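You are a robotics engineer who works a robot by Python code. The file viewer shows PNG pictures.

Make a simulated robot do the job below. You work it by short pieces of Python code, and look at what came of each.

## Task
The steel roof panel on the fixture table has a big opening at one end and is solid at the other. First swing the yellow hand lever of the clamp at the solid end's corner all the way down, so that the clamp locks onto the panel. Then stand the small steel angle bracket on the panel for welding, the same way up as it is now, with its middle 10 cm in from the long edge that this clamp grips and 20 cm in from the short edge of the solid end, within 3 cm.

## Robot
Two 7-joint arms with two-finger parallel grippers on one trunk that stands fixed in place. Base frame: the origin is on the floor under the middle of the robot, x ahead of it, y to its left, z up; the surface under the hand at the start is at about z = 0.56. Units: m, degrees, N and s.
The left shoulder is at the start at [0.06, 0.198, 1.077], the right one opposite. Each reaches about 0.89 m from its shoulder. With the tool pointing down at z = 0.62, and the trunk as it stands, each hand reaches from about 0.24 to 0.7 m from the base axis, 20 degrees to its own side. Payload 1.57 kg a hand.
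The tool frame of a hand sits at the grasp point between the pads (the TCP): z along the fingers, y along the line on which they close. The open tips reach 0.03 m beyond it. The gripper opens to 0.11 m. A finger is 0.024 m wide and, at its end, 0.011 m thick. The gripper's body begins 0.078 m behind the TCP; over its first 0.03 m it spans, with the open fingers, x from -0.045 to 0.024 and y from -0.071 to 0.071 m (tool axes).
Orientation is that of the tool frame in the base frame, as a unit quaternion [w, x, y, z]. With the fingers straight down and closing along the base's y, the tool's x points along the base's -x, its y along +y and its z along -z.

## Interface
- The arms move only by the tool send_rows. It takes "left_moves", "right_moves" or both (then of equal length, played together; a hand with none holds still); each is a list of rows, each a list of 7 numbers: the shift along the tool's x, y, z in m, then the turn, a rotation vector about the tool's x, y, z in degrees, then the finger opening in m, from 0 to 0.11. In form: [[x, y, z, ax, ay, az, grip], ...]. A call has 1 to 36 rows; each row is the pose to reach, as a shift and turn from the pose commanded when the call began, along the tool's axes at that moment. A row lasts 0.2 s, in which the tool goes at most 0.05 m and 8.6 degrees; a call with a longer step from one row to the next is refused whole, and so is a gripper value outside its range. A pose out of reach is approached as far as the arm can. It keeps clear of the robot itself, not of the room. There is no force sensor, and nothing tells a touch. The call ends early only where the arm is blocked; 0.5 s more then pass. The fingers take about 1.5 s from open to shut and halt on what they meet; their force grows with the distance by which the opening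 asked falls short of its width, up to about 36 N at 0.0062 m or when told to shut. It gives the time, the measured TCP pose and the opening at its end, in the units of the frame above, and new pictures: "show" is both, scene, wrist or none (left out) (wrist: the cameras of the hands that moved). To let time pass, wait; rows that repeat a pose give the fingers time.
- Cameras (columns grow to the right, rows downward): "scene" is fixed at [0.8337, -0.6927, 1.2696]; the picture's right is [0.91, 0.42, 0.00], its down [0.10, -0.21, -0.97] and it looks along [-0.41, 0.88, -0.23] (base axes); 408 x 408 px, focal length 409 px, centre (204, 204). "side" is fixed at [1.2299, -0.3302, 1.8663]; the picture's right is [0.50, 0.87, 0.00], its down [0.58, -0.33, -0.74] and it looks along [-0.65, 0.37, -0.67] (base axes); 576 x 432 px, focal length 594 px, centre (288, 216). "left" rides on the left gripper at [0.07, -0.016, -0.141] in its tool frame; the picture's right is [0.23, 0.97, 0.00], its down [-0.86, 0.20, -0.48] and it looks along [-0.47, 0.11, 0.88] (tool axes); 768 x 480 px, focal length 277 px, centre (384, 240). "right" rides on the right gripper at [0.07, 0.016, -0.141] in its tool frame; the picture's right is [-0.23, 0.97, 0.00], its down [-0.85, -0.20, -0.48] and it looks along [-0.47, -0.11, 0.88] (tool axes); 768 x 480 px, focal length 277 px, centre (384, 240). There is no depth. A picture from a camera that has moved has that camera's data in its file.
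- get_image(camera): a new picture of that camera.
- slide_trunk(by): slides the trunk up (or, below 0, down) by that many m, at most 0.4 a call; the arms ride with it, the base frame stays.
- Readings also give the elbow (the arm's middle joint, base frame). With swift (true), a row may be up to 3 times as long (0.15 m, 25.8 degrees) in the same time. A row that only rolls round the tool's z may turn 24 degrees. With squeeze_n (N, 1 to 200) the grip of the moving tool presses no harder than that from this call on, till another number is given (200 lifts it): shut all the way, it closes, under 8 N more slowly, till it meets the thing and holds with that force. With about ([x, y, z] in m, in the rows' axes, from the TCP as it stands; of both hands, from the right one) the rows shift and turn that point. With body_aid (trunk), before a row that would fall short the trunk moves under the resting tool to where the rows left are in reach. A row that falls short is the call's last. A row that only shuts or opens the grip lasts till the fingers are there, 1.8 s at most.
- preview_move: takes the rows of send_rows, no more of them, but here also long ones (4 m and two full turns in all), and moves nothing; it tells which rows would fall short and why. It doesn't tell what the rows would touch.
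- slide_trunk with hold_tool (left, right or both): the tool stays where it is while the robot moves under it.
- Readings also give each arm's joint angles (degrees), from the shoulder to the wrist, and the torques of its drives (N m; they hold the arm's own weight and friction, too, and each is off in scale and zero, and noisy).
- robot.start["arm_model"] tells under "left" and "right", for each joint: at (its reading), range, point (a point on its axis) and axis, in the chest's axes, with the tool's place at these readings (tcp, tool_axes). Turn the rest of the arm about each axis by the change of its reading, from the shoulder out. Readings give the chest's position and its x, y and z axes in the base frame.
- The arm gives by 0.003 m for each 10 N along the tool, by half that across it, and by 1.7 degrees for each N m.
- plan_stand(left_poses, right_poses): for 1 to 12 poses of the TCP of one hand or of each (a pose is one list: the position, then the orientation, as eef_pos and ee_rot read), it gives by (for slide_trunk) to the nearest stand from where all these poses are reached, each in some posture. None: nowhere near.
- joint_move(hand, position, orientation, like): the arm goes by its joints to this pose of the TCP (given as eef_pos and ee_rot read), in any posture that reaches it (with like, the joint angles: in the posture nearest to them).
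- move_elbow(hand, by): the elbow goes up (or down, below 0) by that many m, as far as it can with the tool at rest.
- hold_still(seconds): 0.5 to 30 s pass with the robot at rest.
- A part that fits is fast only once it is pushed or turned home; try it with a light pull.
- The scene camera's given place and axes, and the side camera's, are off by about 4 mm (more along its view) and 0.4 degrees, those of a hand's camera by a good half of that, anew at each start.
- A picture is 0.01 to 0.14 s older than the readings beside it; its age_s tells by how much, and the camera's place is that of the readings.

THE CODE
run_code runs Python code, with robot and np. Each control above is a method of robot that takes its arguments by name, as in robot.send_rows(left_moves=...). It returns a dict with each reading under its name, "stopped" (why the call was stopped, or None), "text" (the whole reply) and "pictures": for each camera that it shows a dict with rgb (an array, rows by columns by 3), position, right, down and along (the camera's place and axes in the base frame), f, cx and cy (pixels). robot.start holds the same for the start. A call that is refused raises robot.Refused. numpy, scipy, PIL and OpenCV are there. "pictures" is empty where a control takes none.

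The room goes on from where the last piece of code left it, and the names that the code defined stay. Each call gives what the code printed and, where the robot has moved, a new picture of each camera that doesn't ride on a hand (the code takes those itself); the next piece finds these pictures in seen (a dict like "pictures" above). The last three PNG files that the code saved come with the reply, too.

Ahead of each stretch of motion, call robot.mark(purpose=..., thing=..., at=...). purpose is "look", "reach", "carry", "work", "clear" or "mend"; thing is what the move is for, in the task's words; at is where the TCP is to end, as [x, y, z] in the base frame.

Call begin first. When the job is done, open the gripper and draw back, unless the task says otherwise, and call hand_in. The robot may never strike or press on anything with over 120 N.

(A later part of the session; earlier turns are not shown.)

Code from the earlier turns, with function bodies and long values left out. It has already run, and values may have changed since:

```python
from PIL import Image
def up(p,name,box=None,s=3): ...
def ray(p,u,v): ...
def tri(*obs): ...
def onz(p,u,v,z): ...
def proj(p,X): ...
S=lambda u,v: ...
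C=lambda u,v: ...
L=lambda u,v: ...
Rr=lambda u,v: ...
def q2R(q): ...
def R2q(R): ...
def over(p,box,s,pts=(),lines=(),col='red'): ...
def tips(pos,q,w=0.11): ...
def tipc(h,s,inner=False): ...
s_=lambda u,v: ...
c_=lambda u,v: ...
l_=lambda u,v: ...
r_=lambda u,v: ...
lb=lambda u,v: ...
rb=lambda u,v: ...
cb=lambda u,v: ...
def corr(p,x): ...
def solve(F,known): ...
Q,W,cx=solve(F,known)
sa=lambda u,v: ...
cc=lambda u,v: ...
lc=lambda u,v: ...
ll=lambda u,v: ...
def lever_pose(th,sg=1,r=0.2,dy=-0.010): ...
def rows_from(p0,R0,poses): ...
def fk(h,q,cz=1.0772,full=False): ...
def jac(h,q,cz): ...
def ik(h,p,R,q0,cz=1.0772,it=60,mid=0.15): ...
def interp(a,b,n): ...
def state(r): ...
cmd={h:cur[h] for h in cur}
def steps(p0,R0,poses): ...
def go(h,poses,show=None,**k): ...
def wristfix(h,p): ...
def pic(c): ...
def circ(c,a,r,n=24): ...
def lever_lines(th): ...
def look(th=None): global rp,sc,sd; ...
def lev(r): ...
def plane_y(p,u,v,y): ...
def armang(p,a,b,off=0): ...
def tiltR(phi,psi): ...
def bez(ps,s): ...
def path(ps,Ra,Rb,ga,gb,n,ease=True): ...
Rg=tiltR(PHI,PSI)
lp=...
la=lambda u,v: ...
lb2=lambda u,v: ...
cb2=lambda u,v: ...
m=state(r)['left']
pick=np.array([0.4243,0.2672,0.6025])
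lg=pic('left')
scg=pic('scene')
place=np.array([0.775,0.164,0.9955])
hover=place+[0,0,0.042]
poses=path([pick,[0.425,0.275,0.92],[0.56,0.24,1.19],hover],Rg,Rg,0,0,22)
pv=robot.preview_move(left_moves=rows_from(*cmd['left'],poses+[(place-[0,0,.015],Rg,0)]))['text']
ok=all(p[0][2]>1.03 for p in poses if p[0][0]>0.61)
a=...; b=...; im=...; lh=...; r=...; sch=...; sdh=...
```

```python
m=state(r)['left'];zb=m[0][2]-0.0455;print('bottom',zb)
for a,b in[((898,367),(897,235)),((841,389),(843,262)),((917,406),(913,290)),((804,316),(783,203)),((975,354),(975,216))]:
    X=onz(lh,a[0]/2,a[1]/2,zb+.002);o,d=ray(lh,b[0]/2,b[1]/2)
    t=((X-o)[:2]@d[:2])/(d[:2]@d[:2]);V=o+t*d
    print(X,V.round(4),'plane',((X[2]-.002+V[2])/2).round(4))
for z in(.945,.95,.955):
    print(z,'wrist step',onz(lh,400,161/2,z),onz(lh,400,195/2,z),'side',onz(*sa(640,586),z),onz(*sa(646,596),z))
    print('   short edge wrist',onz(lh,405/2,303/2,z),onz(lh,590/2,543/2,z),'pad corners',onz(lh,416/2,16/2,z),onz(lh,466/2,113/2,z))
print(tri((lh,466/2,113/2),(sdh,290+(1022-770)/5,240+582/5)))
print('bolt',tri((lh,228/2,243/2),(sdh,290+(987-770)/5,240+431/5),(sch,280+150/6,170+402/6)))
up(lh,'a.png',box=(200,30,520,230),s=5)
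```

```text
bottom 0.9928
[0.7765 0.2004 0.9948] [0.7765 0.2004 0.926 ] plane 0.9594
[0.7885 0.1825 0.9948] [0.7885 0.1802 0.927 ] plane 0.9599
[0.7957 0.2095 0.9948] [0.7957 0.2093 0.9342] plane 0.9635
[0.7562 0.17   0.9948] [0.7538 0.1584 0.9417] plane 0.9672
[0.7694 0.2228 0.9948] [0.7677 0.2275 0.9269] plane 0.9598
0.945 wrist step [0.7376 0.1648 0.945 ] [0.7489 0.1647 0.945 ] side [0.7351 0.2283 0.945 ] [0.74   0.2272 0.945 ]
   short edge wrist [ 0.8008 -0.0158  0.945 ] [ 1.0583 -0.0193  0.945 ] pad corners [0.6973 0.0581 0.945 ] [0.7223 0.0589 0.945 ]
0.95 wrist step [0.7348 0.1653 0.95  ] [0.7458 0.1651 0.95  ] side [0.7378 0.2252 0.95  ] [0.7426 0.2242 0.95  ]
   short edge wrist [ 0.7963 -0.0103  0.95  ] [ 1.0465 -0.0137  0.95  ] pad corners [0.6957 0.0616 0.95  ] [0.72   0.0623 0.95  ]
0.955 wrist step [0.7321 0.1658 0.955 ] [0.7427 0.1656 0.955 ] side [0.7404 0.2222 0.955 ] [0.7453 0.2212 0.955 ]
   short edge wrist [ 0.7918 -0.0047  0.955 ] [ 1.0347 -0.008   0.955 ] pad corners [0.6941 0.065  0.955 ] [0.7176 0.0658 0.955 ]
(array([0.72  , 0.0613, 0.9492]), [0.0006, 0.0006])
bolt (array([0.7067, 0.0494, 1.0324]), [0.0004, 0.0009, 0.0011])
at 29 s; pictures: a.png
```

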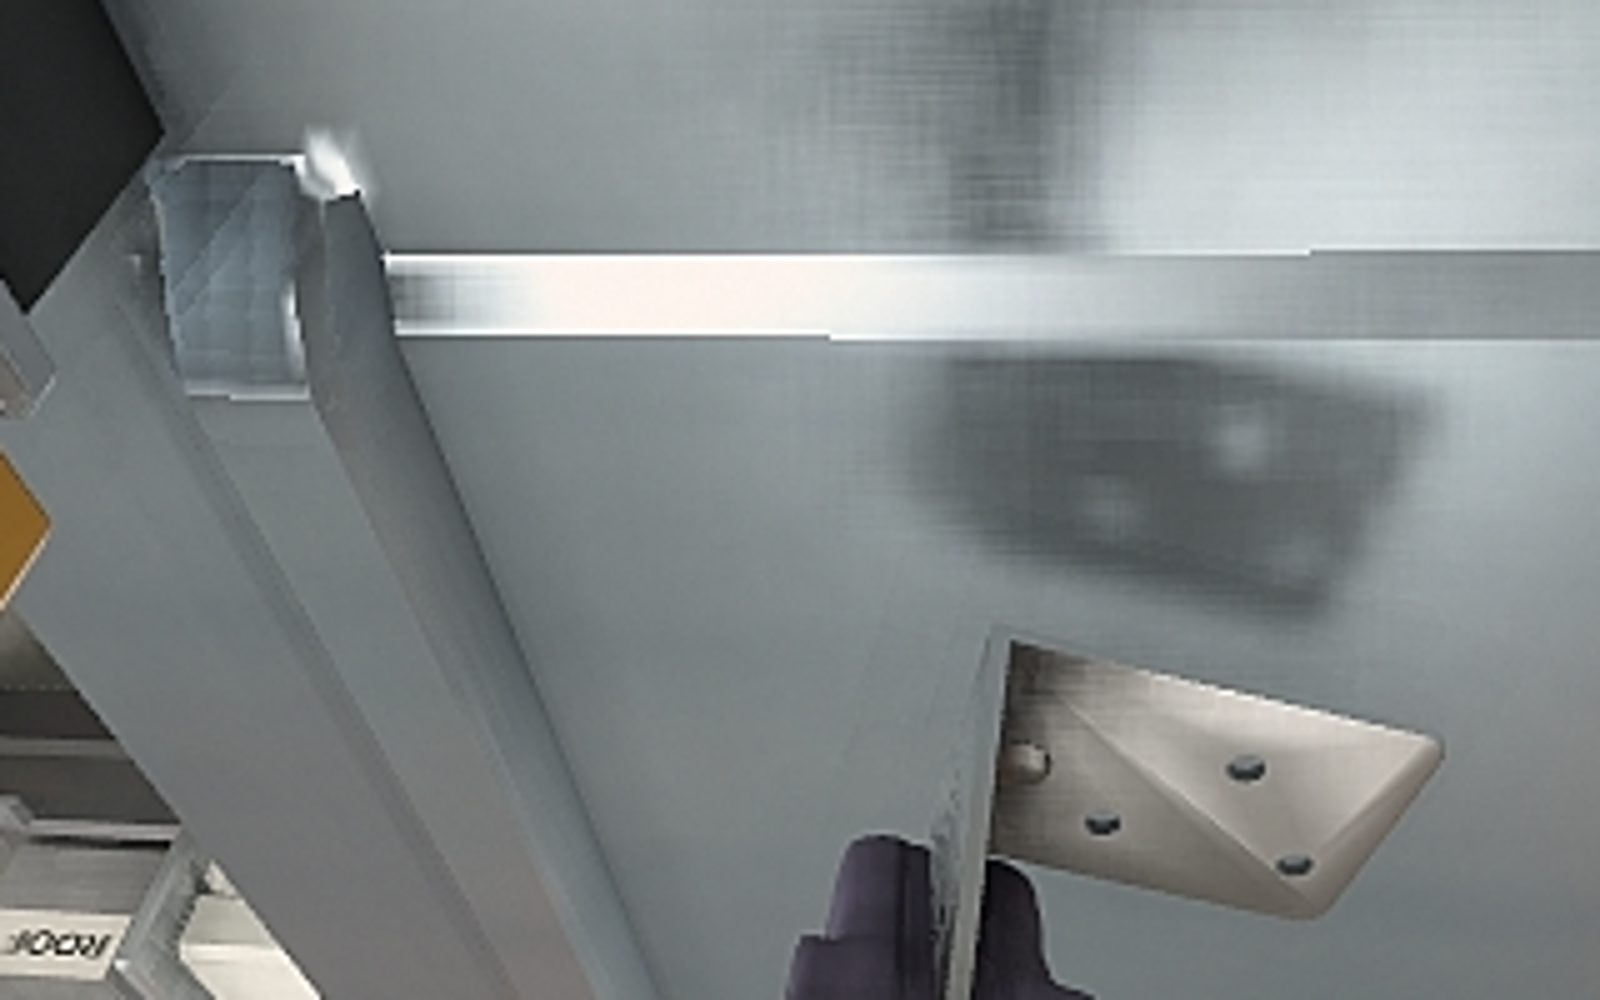

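```python
tgt=np.array([0.7755,0.164,1.004])
robot.mark(purpose='carry',thing='small steel angle bracket',at=list(map(float,tgt)))
poses=[(hover+(tgt-hover)*s,Rg,0) for s in(.15,.4,.65,.82,.93,1)]
r=go('left',poses)
l2=pic('left');sc2=pic('scene')
a=over(l2,(340,100,520,260),5.5);b=over(sc2,(325,225,385,285),12)
im=Image.new('RGB',(1710,880));im.paste(a,(0,0));im.paste(b,(990,0));im.save('a.png')
```

```text
stopped None t 31.3 pos [0.7717, 0.1638, 1.0058] err [-0.0038 -0.0002  0.0018] [ 0.2 -0.   0.1] grip 0.0018
 q [-2.8, 49.0, 4.1, 55.0, -20.6, 48.0, -5.7] tau [-6.37, -18.33, 3.39, -8.36, 0.02, -0.67, -0.07]
at 31 s; pictures: scene, side, a.png
```

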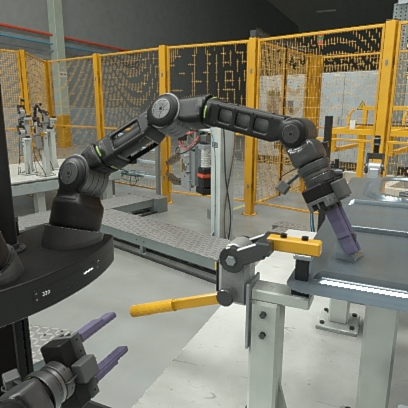

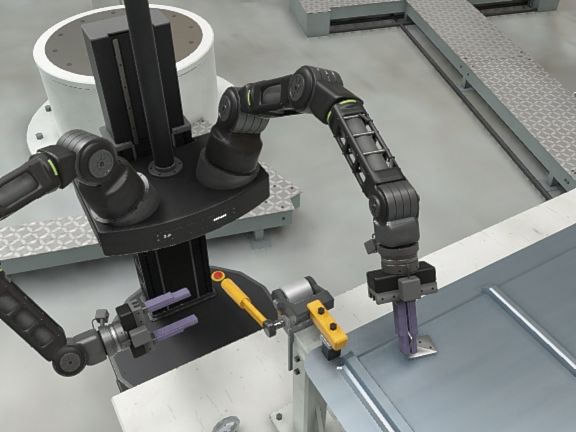

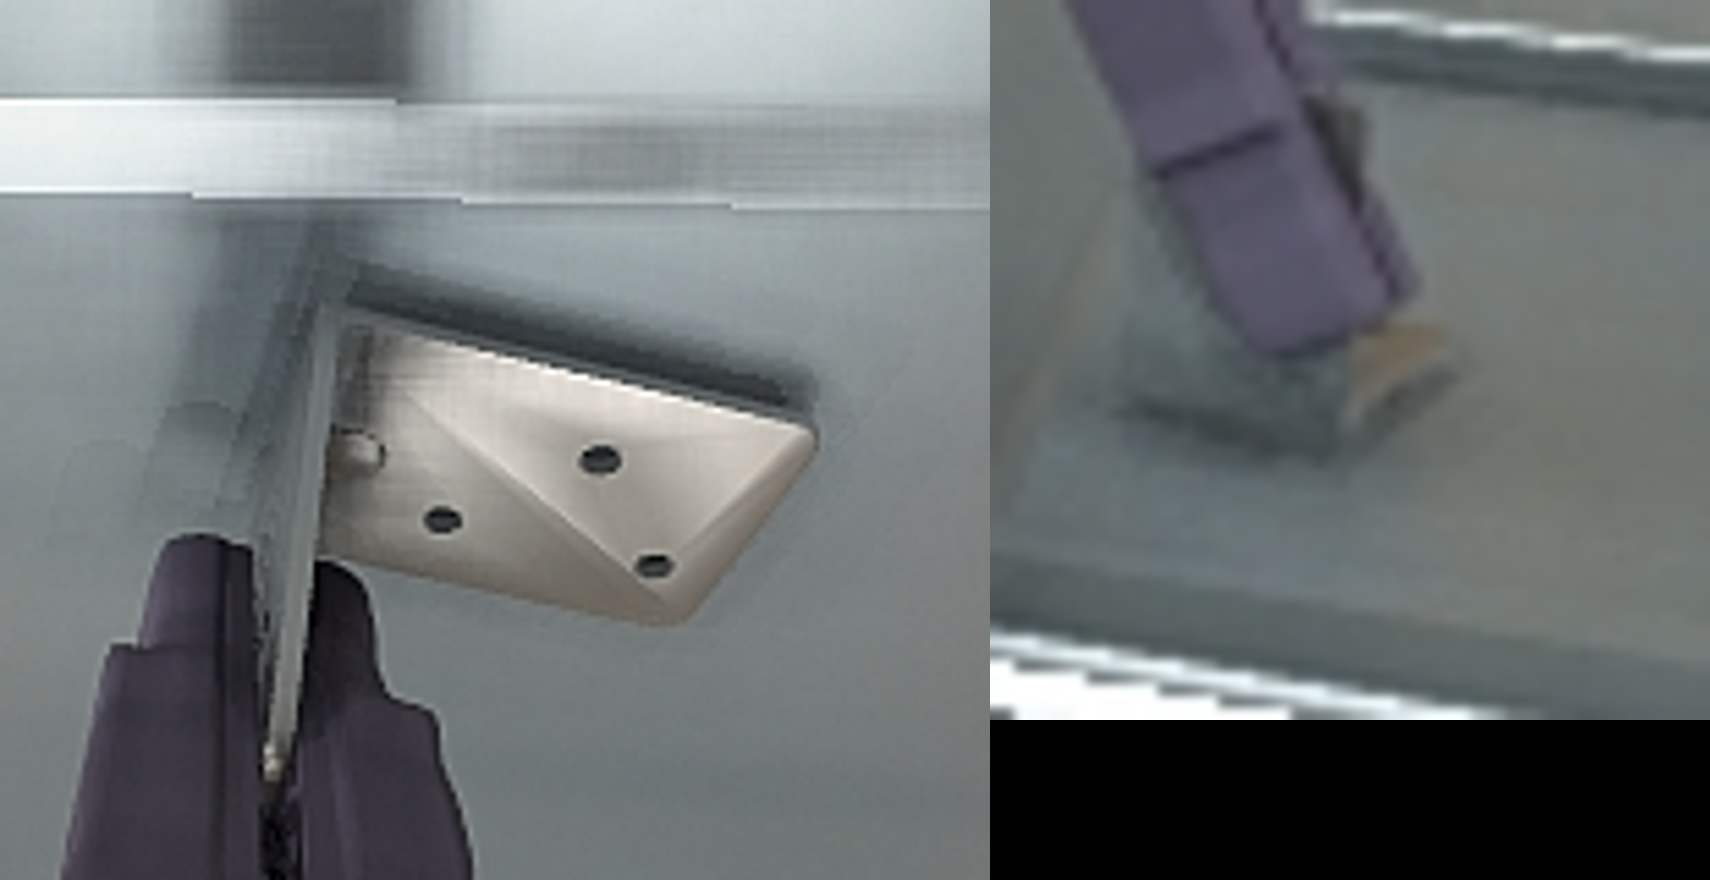

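```python
t2=np.array([0.7775,0.164,1.000])
robot.mark(purpose='carry',thing='small steel angle bracket',at=list(map(float,t2)))
r=go('left',[(tgt+(t2-tgt)*s,Rg,0) for s in(.6,1)])
l3=pic('left');sc3=pic('scene')
a=over(l3,(340,100,520,260),5.5);b=over(sc3,(325,225,385,285),12)
im=Image.new('RGB',(1710,880));im.paste(a,(0,0));im.paste(b,(990,0));im.save('a.png')
```

```text
stopped None t 32.2 pos [0.7759, 0.1643, 1.0025] err [-0.0016  0.0003  0.0025] [ 0.2 -0.   0.1] grip 0.0018
 q [-2.7, 50.1, 4.1, 53.6, -20.5, 48.3, -5.9] tau [-6.49, -18.43, 3.48, -8.12, -0.08, -0.78, -0.01]
at 32 s; pictures: scene, side, a.png
```

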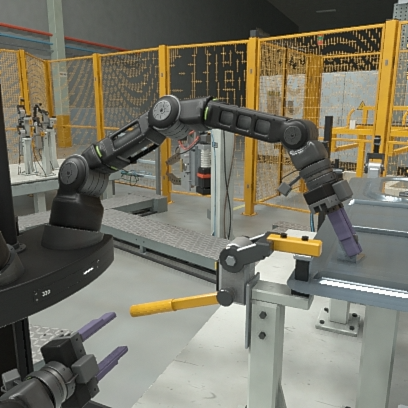

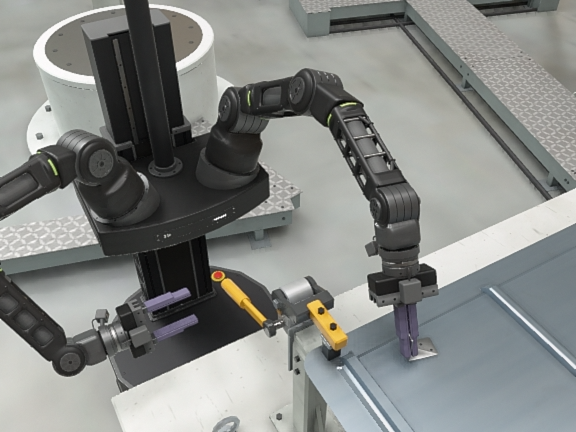

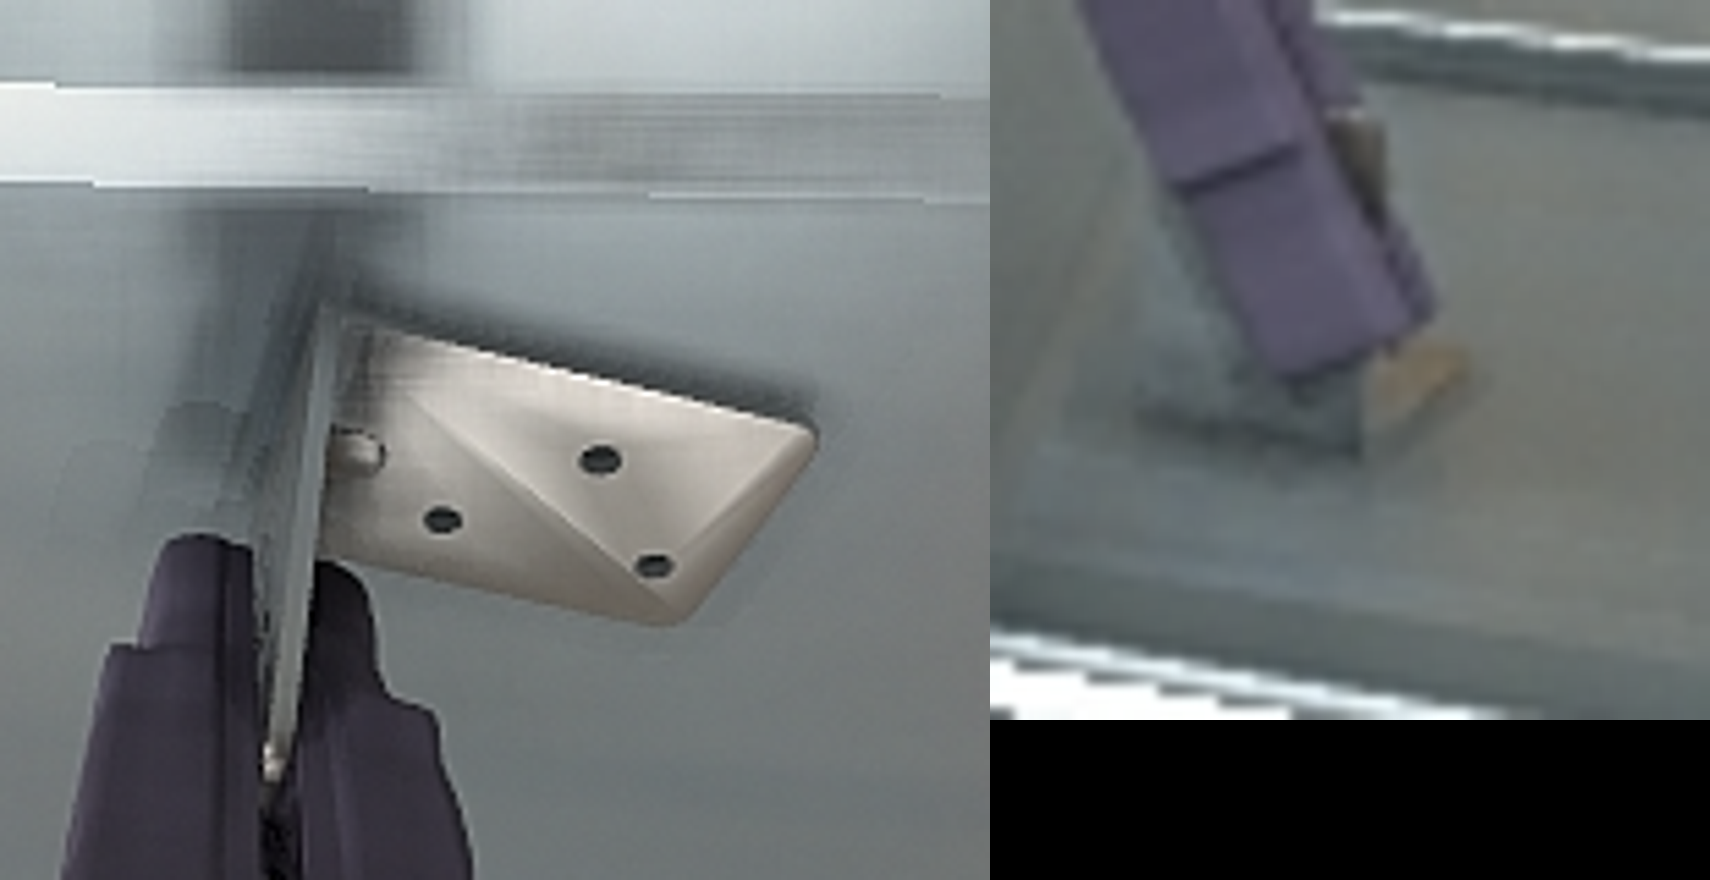

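```python
t3=t2-[0,0,.0028]
robot.mark(purpose='carry',thing='small steel angle bracket',at=list(map(float,t3)))
r=go('left',[(t3,Rg,0)])
l3=pic('left');sc3=pic('scene')
a=over(l3,(340,100,520,260),5.5);b=over(sc3,(325,225,385,285),12)
im=Image.new('RGB',(1710,880));im.paste(a,(0,0));im.paste(b,(990,0));im.save('a.png')
```

```text
stopped None t 32.6 pos [0.7758, 0.164, 0.9996] err [-0.0017  0.      0.0024] [ 0.1 -0.   0.1] grip 0.0018
 q [-2.6, 50.3, 4.1, 53.5, -20.5, 48.1, -5.9] tau [-6.64, -16.88, 2.82, -6.45, -0.05, -0.24, 0.09]
at 33 s; pictures: scene, side, a.png
```

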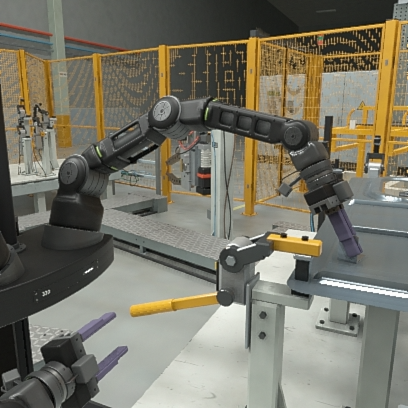

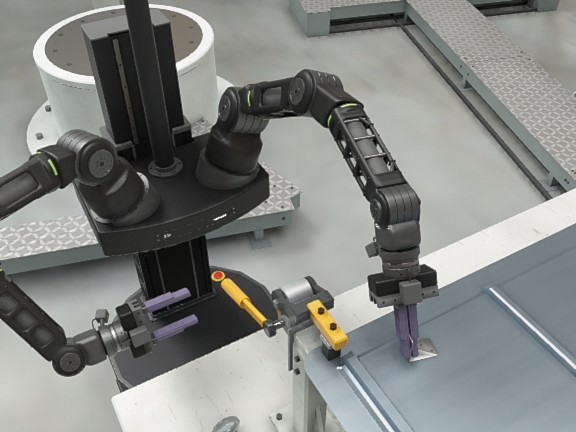

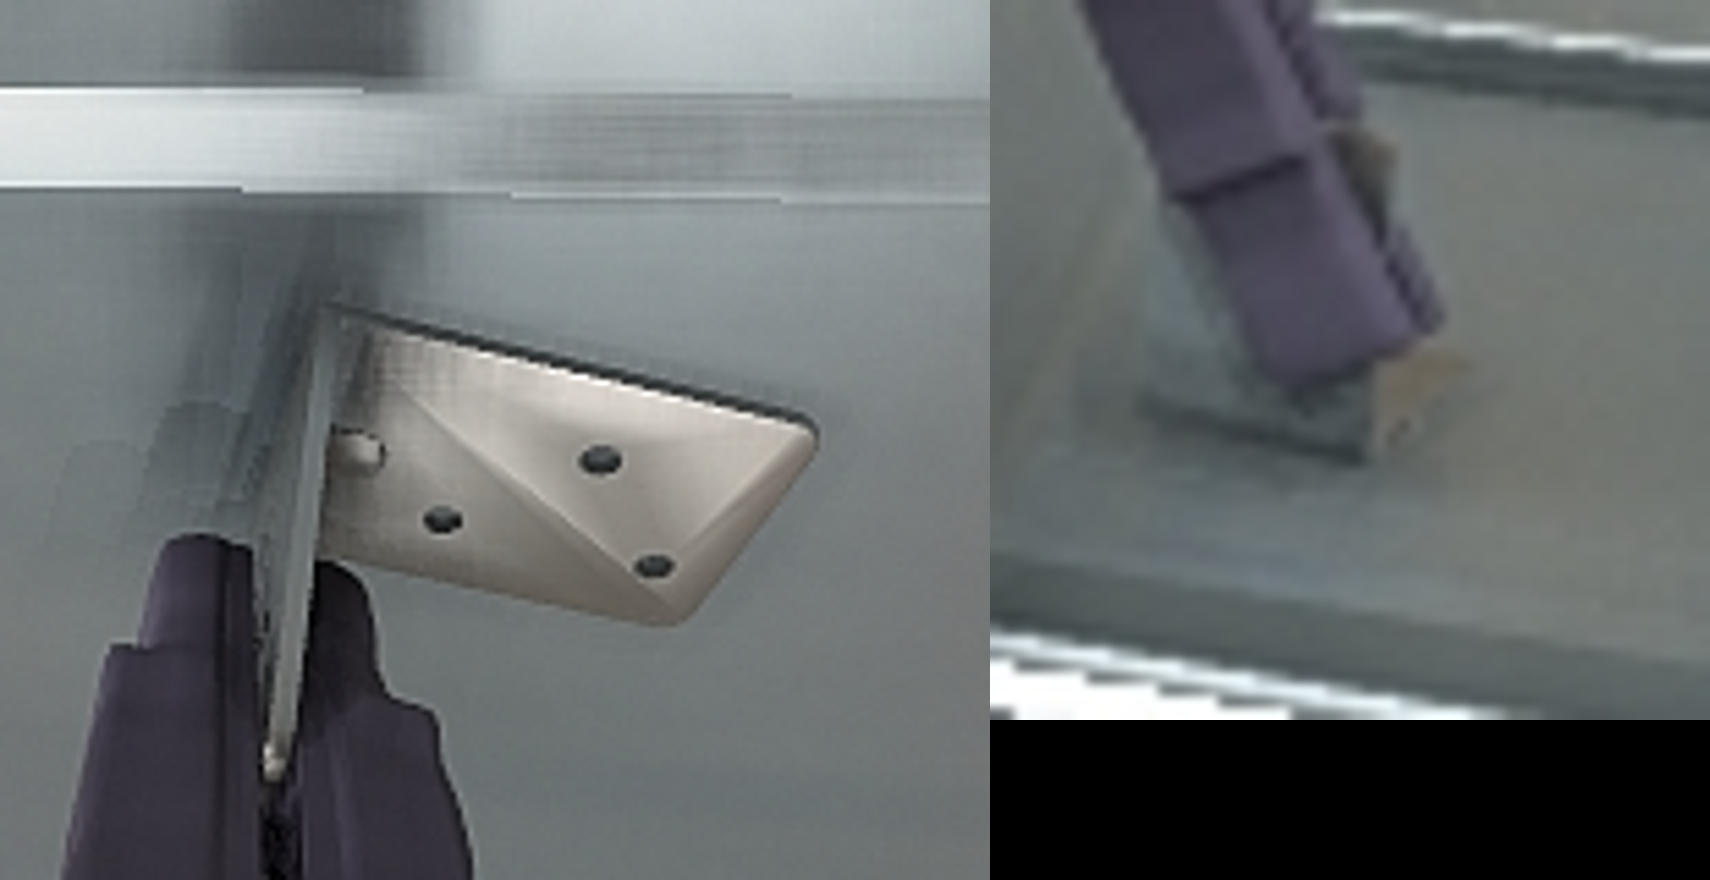

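```python
end=np.array([0.665,0.195,1.13])
poses=[(t3,Rg,.04)]+path([t3,t3+[-0.015,0.004,0.07],end],Rg,Rg,.04,.07,8)
pv=robot.preview_move(left_moves=rows_from(*cmd['left'],poses))['text'];print(pv,steps(*cmd['left'],poses))
if 'every row' in pv:
    robot.mark(purpose='clear',thing='small steel angle bracket',at=list(map(float,end)))
    r=go('left',poses)
    l4=pic('left');sc4=pic('scene');sd4=pic('side')
    up(l4,'a.png',s=2)
    T=np.array([.781,.19,.954])
    ls=[circ(T,[0,0,1],.03),[[.681,.5,.949],[.681,-.01,.949],[.95,-.01,.949]]]
    a=over(sc4,(280,190,408,320),6,pts=[T],lines=ls);b=over(sd4,(290,280,470,430),5.2,pts=[T],lines=ls)
    im=Image.new('RGB',(1706,780));im.paste(a,(0,0));im.paste(b,(770,0));im.save('b.png')
```

```text
every row is in reach [0.032 0.   ]
stopped None t 36.1 pos [0.6604, 0.1937, 1.1335] err [-0.0046 -0.0013  0.0035] [-0.1 -0.  -0.2] grip 0.0727
 q [-4.2, 21.3, 4.6, 77.3, -19.0, 53.9, -5.0] tau [-4.8, -13.42, 3.49, -7.6, -0.13, -0.54, 0.06]
at 36 s; pictures: scene, side, a.png, b.png
```

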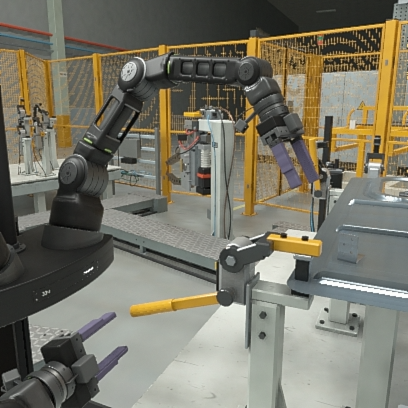

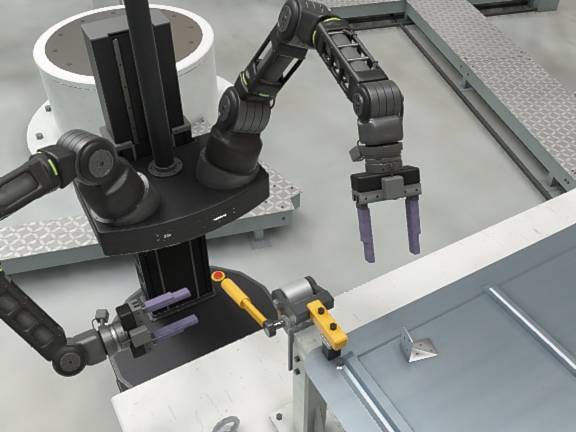

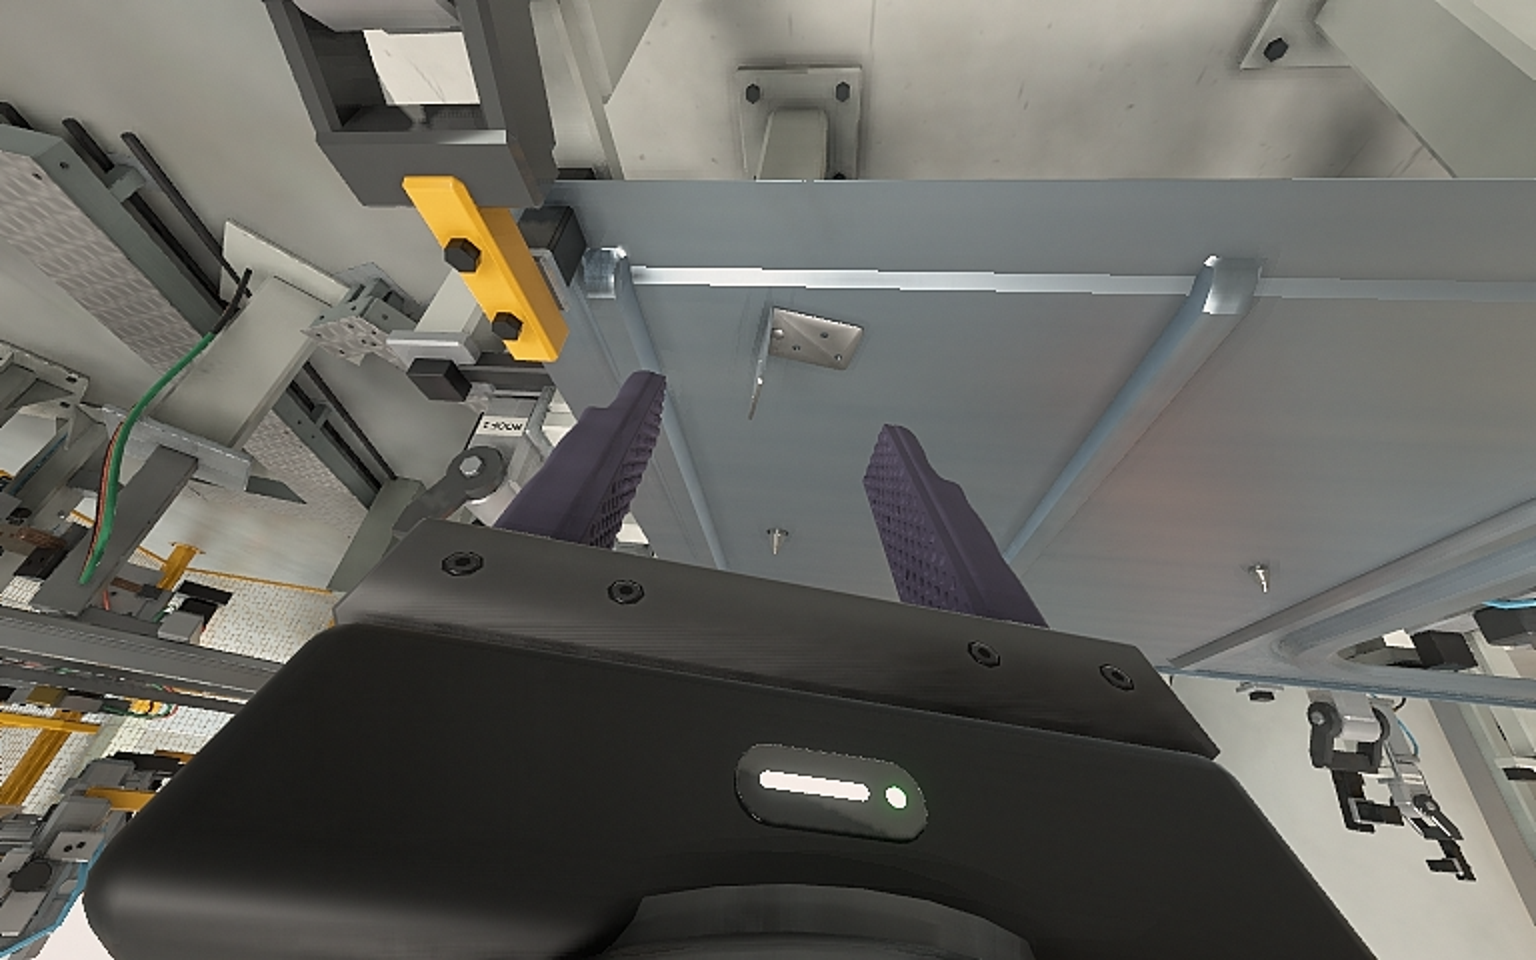

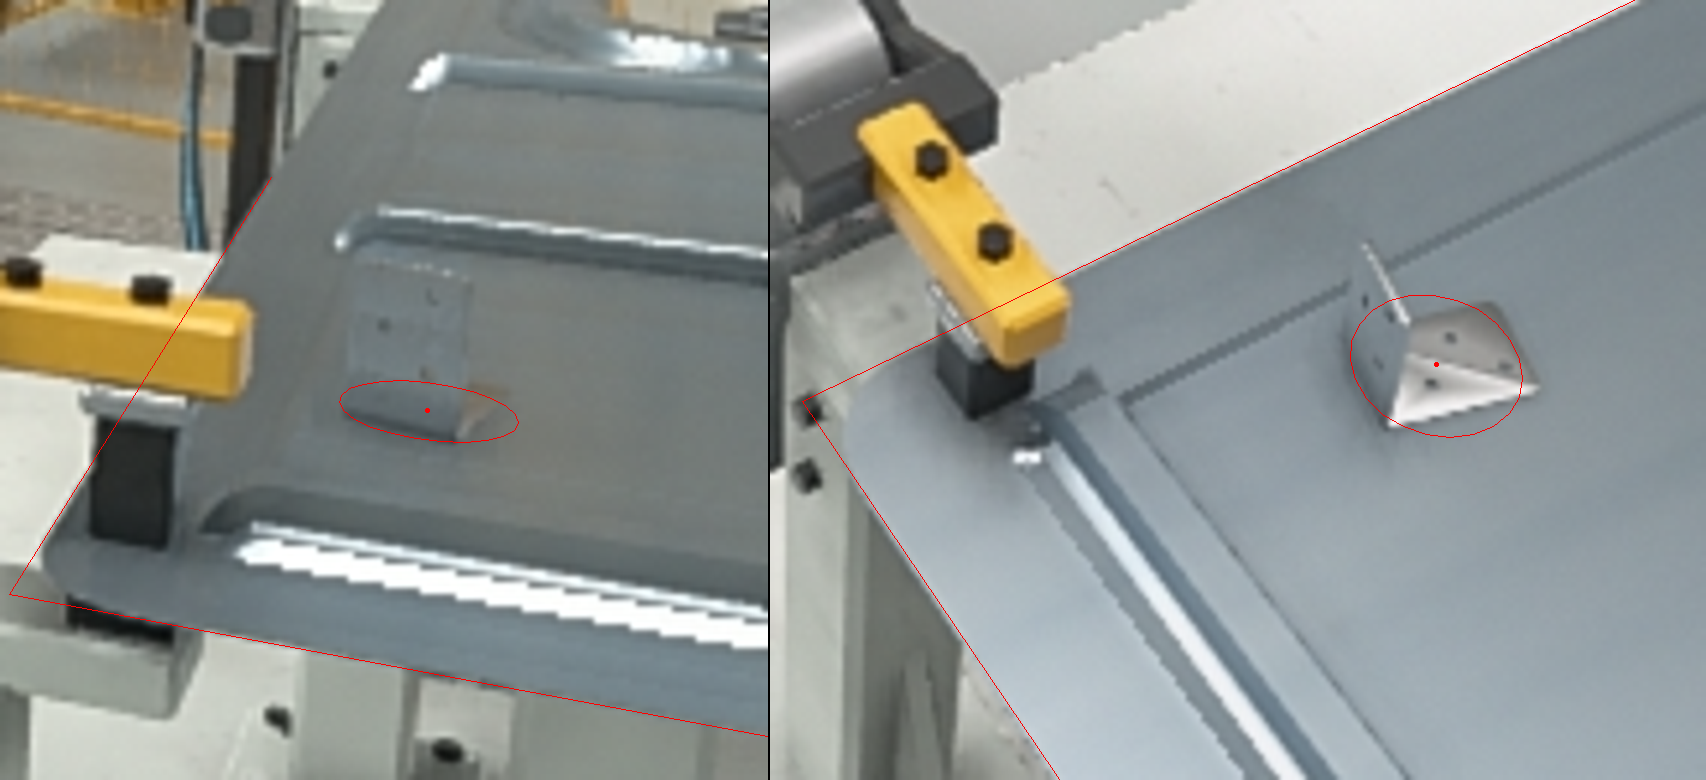

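```python
c4=[onz(l4,u/2,v/2,.956) for u,v in[(772,307),(865,326),(846,371),(766,352)]]
mid=np.mean(c4,0);ex=np.mean([onz(l4,u/2,v/2,.949)[0] for u,v in[(650,181),(800,181),(1000,180)]])
c5=[onz(sd4,290+(u-770)/5.2,280+v/5.2,.956) for u,v in[(1388,428),(1497,298)]]
ey=np.mean([onz(*sa(*p),.949)[1] for p in[(95,835),(185,965),(282,1108)]])
print('wrist mid',mid,'side mid',np.mean(c5,0),'long edge x',ex,'short edge y',ey)
print('from long',mid[0]-ex,'from short',mid[1]-ey, np.mean(c5,0)[1]-ey)
look(110)
```

```text
wrist mid [0.78255  0.192975 0.956   ] side mid [0.7824 0.1919 0.956 ] long edge x 0.6829 short edge y -0.0107
from long 0.09965000000000013 from short 0.203675 0.2026
at 36 s; pictures: a.png, b.png
```

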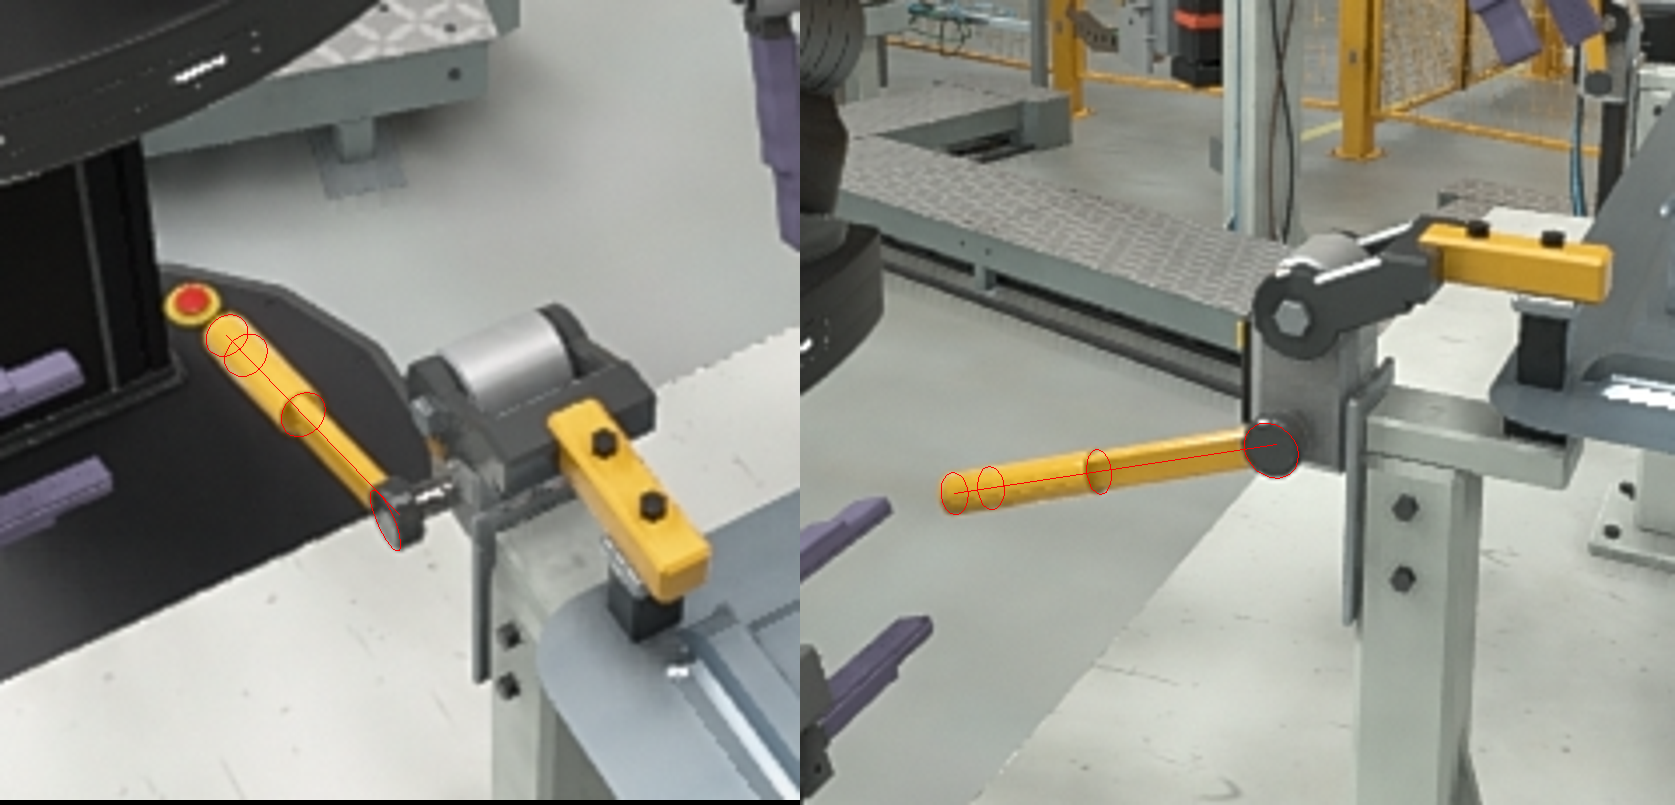

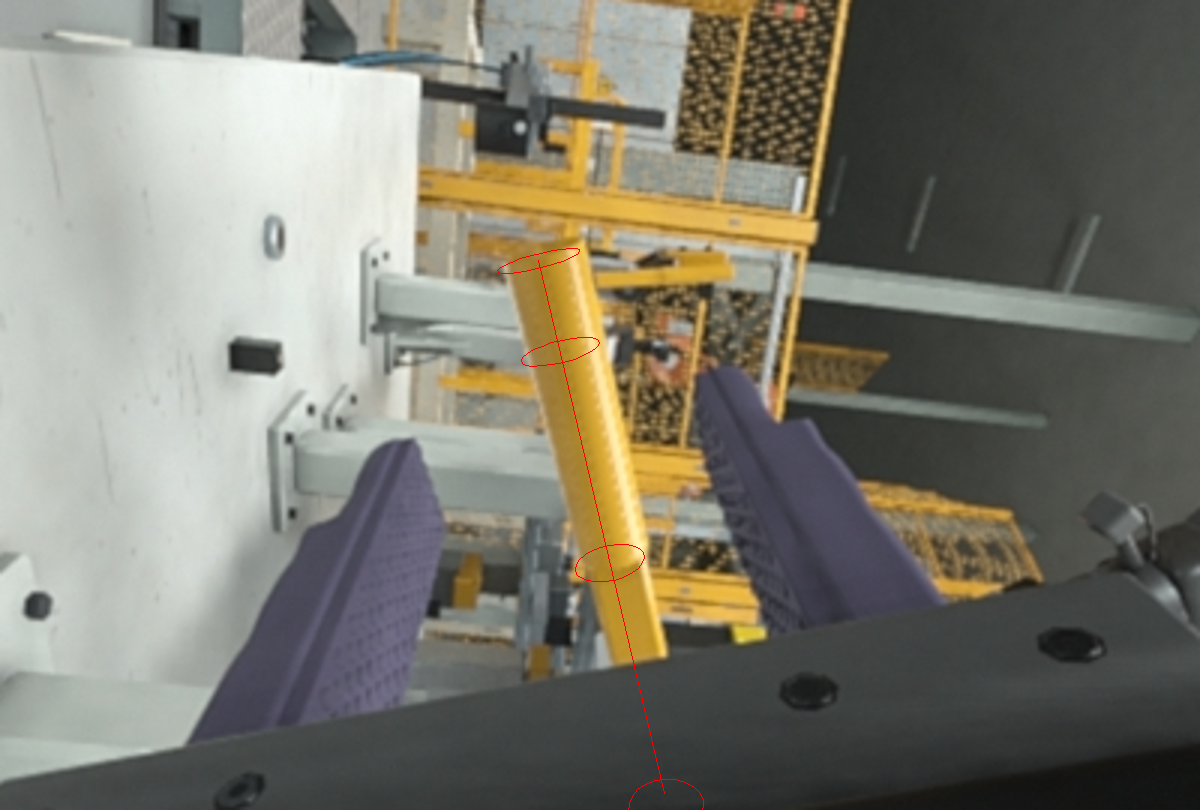

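Request:
hand_in()

```text
Handed in.
```

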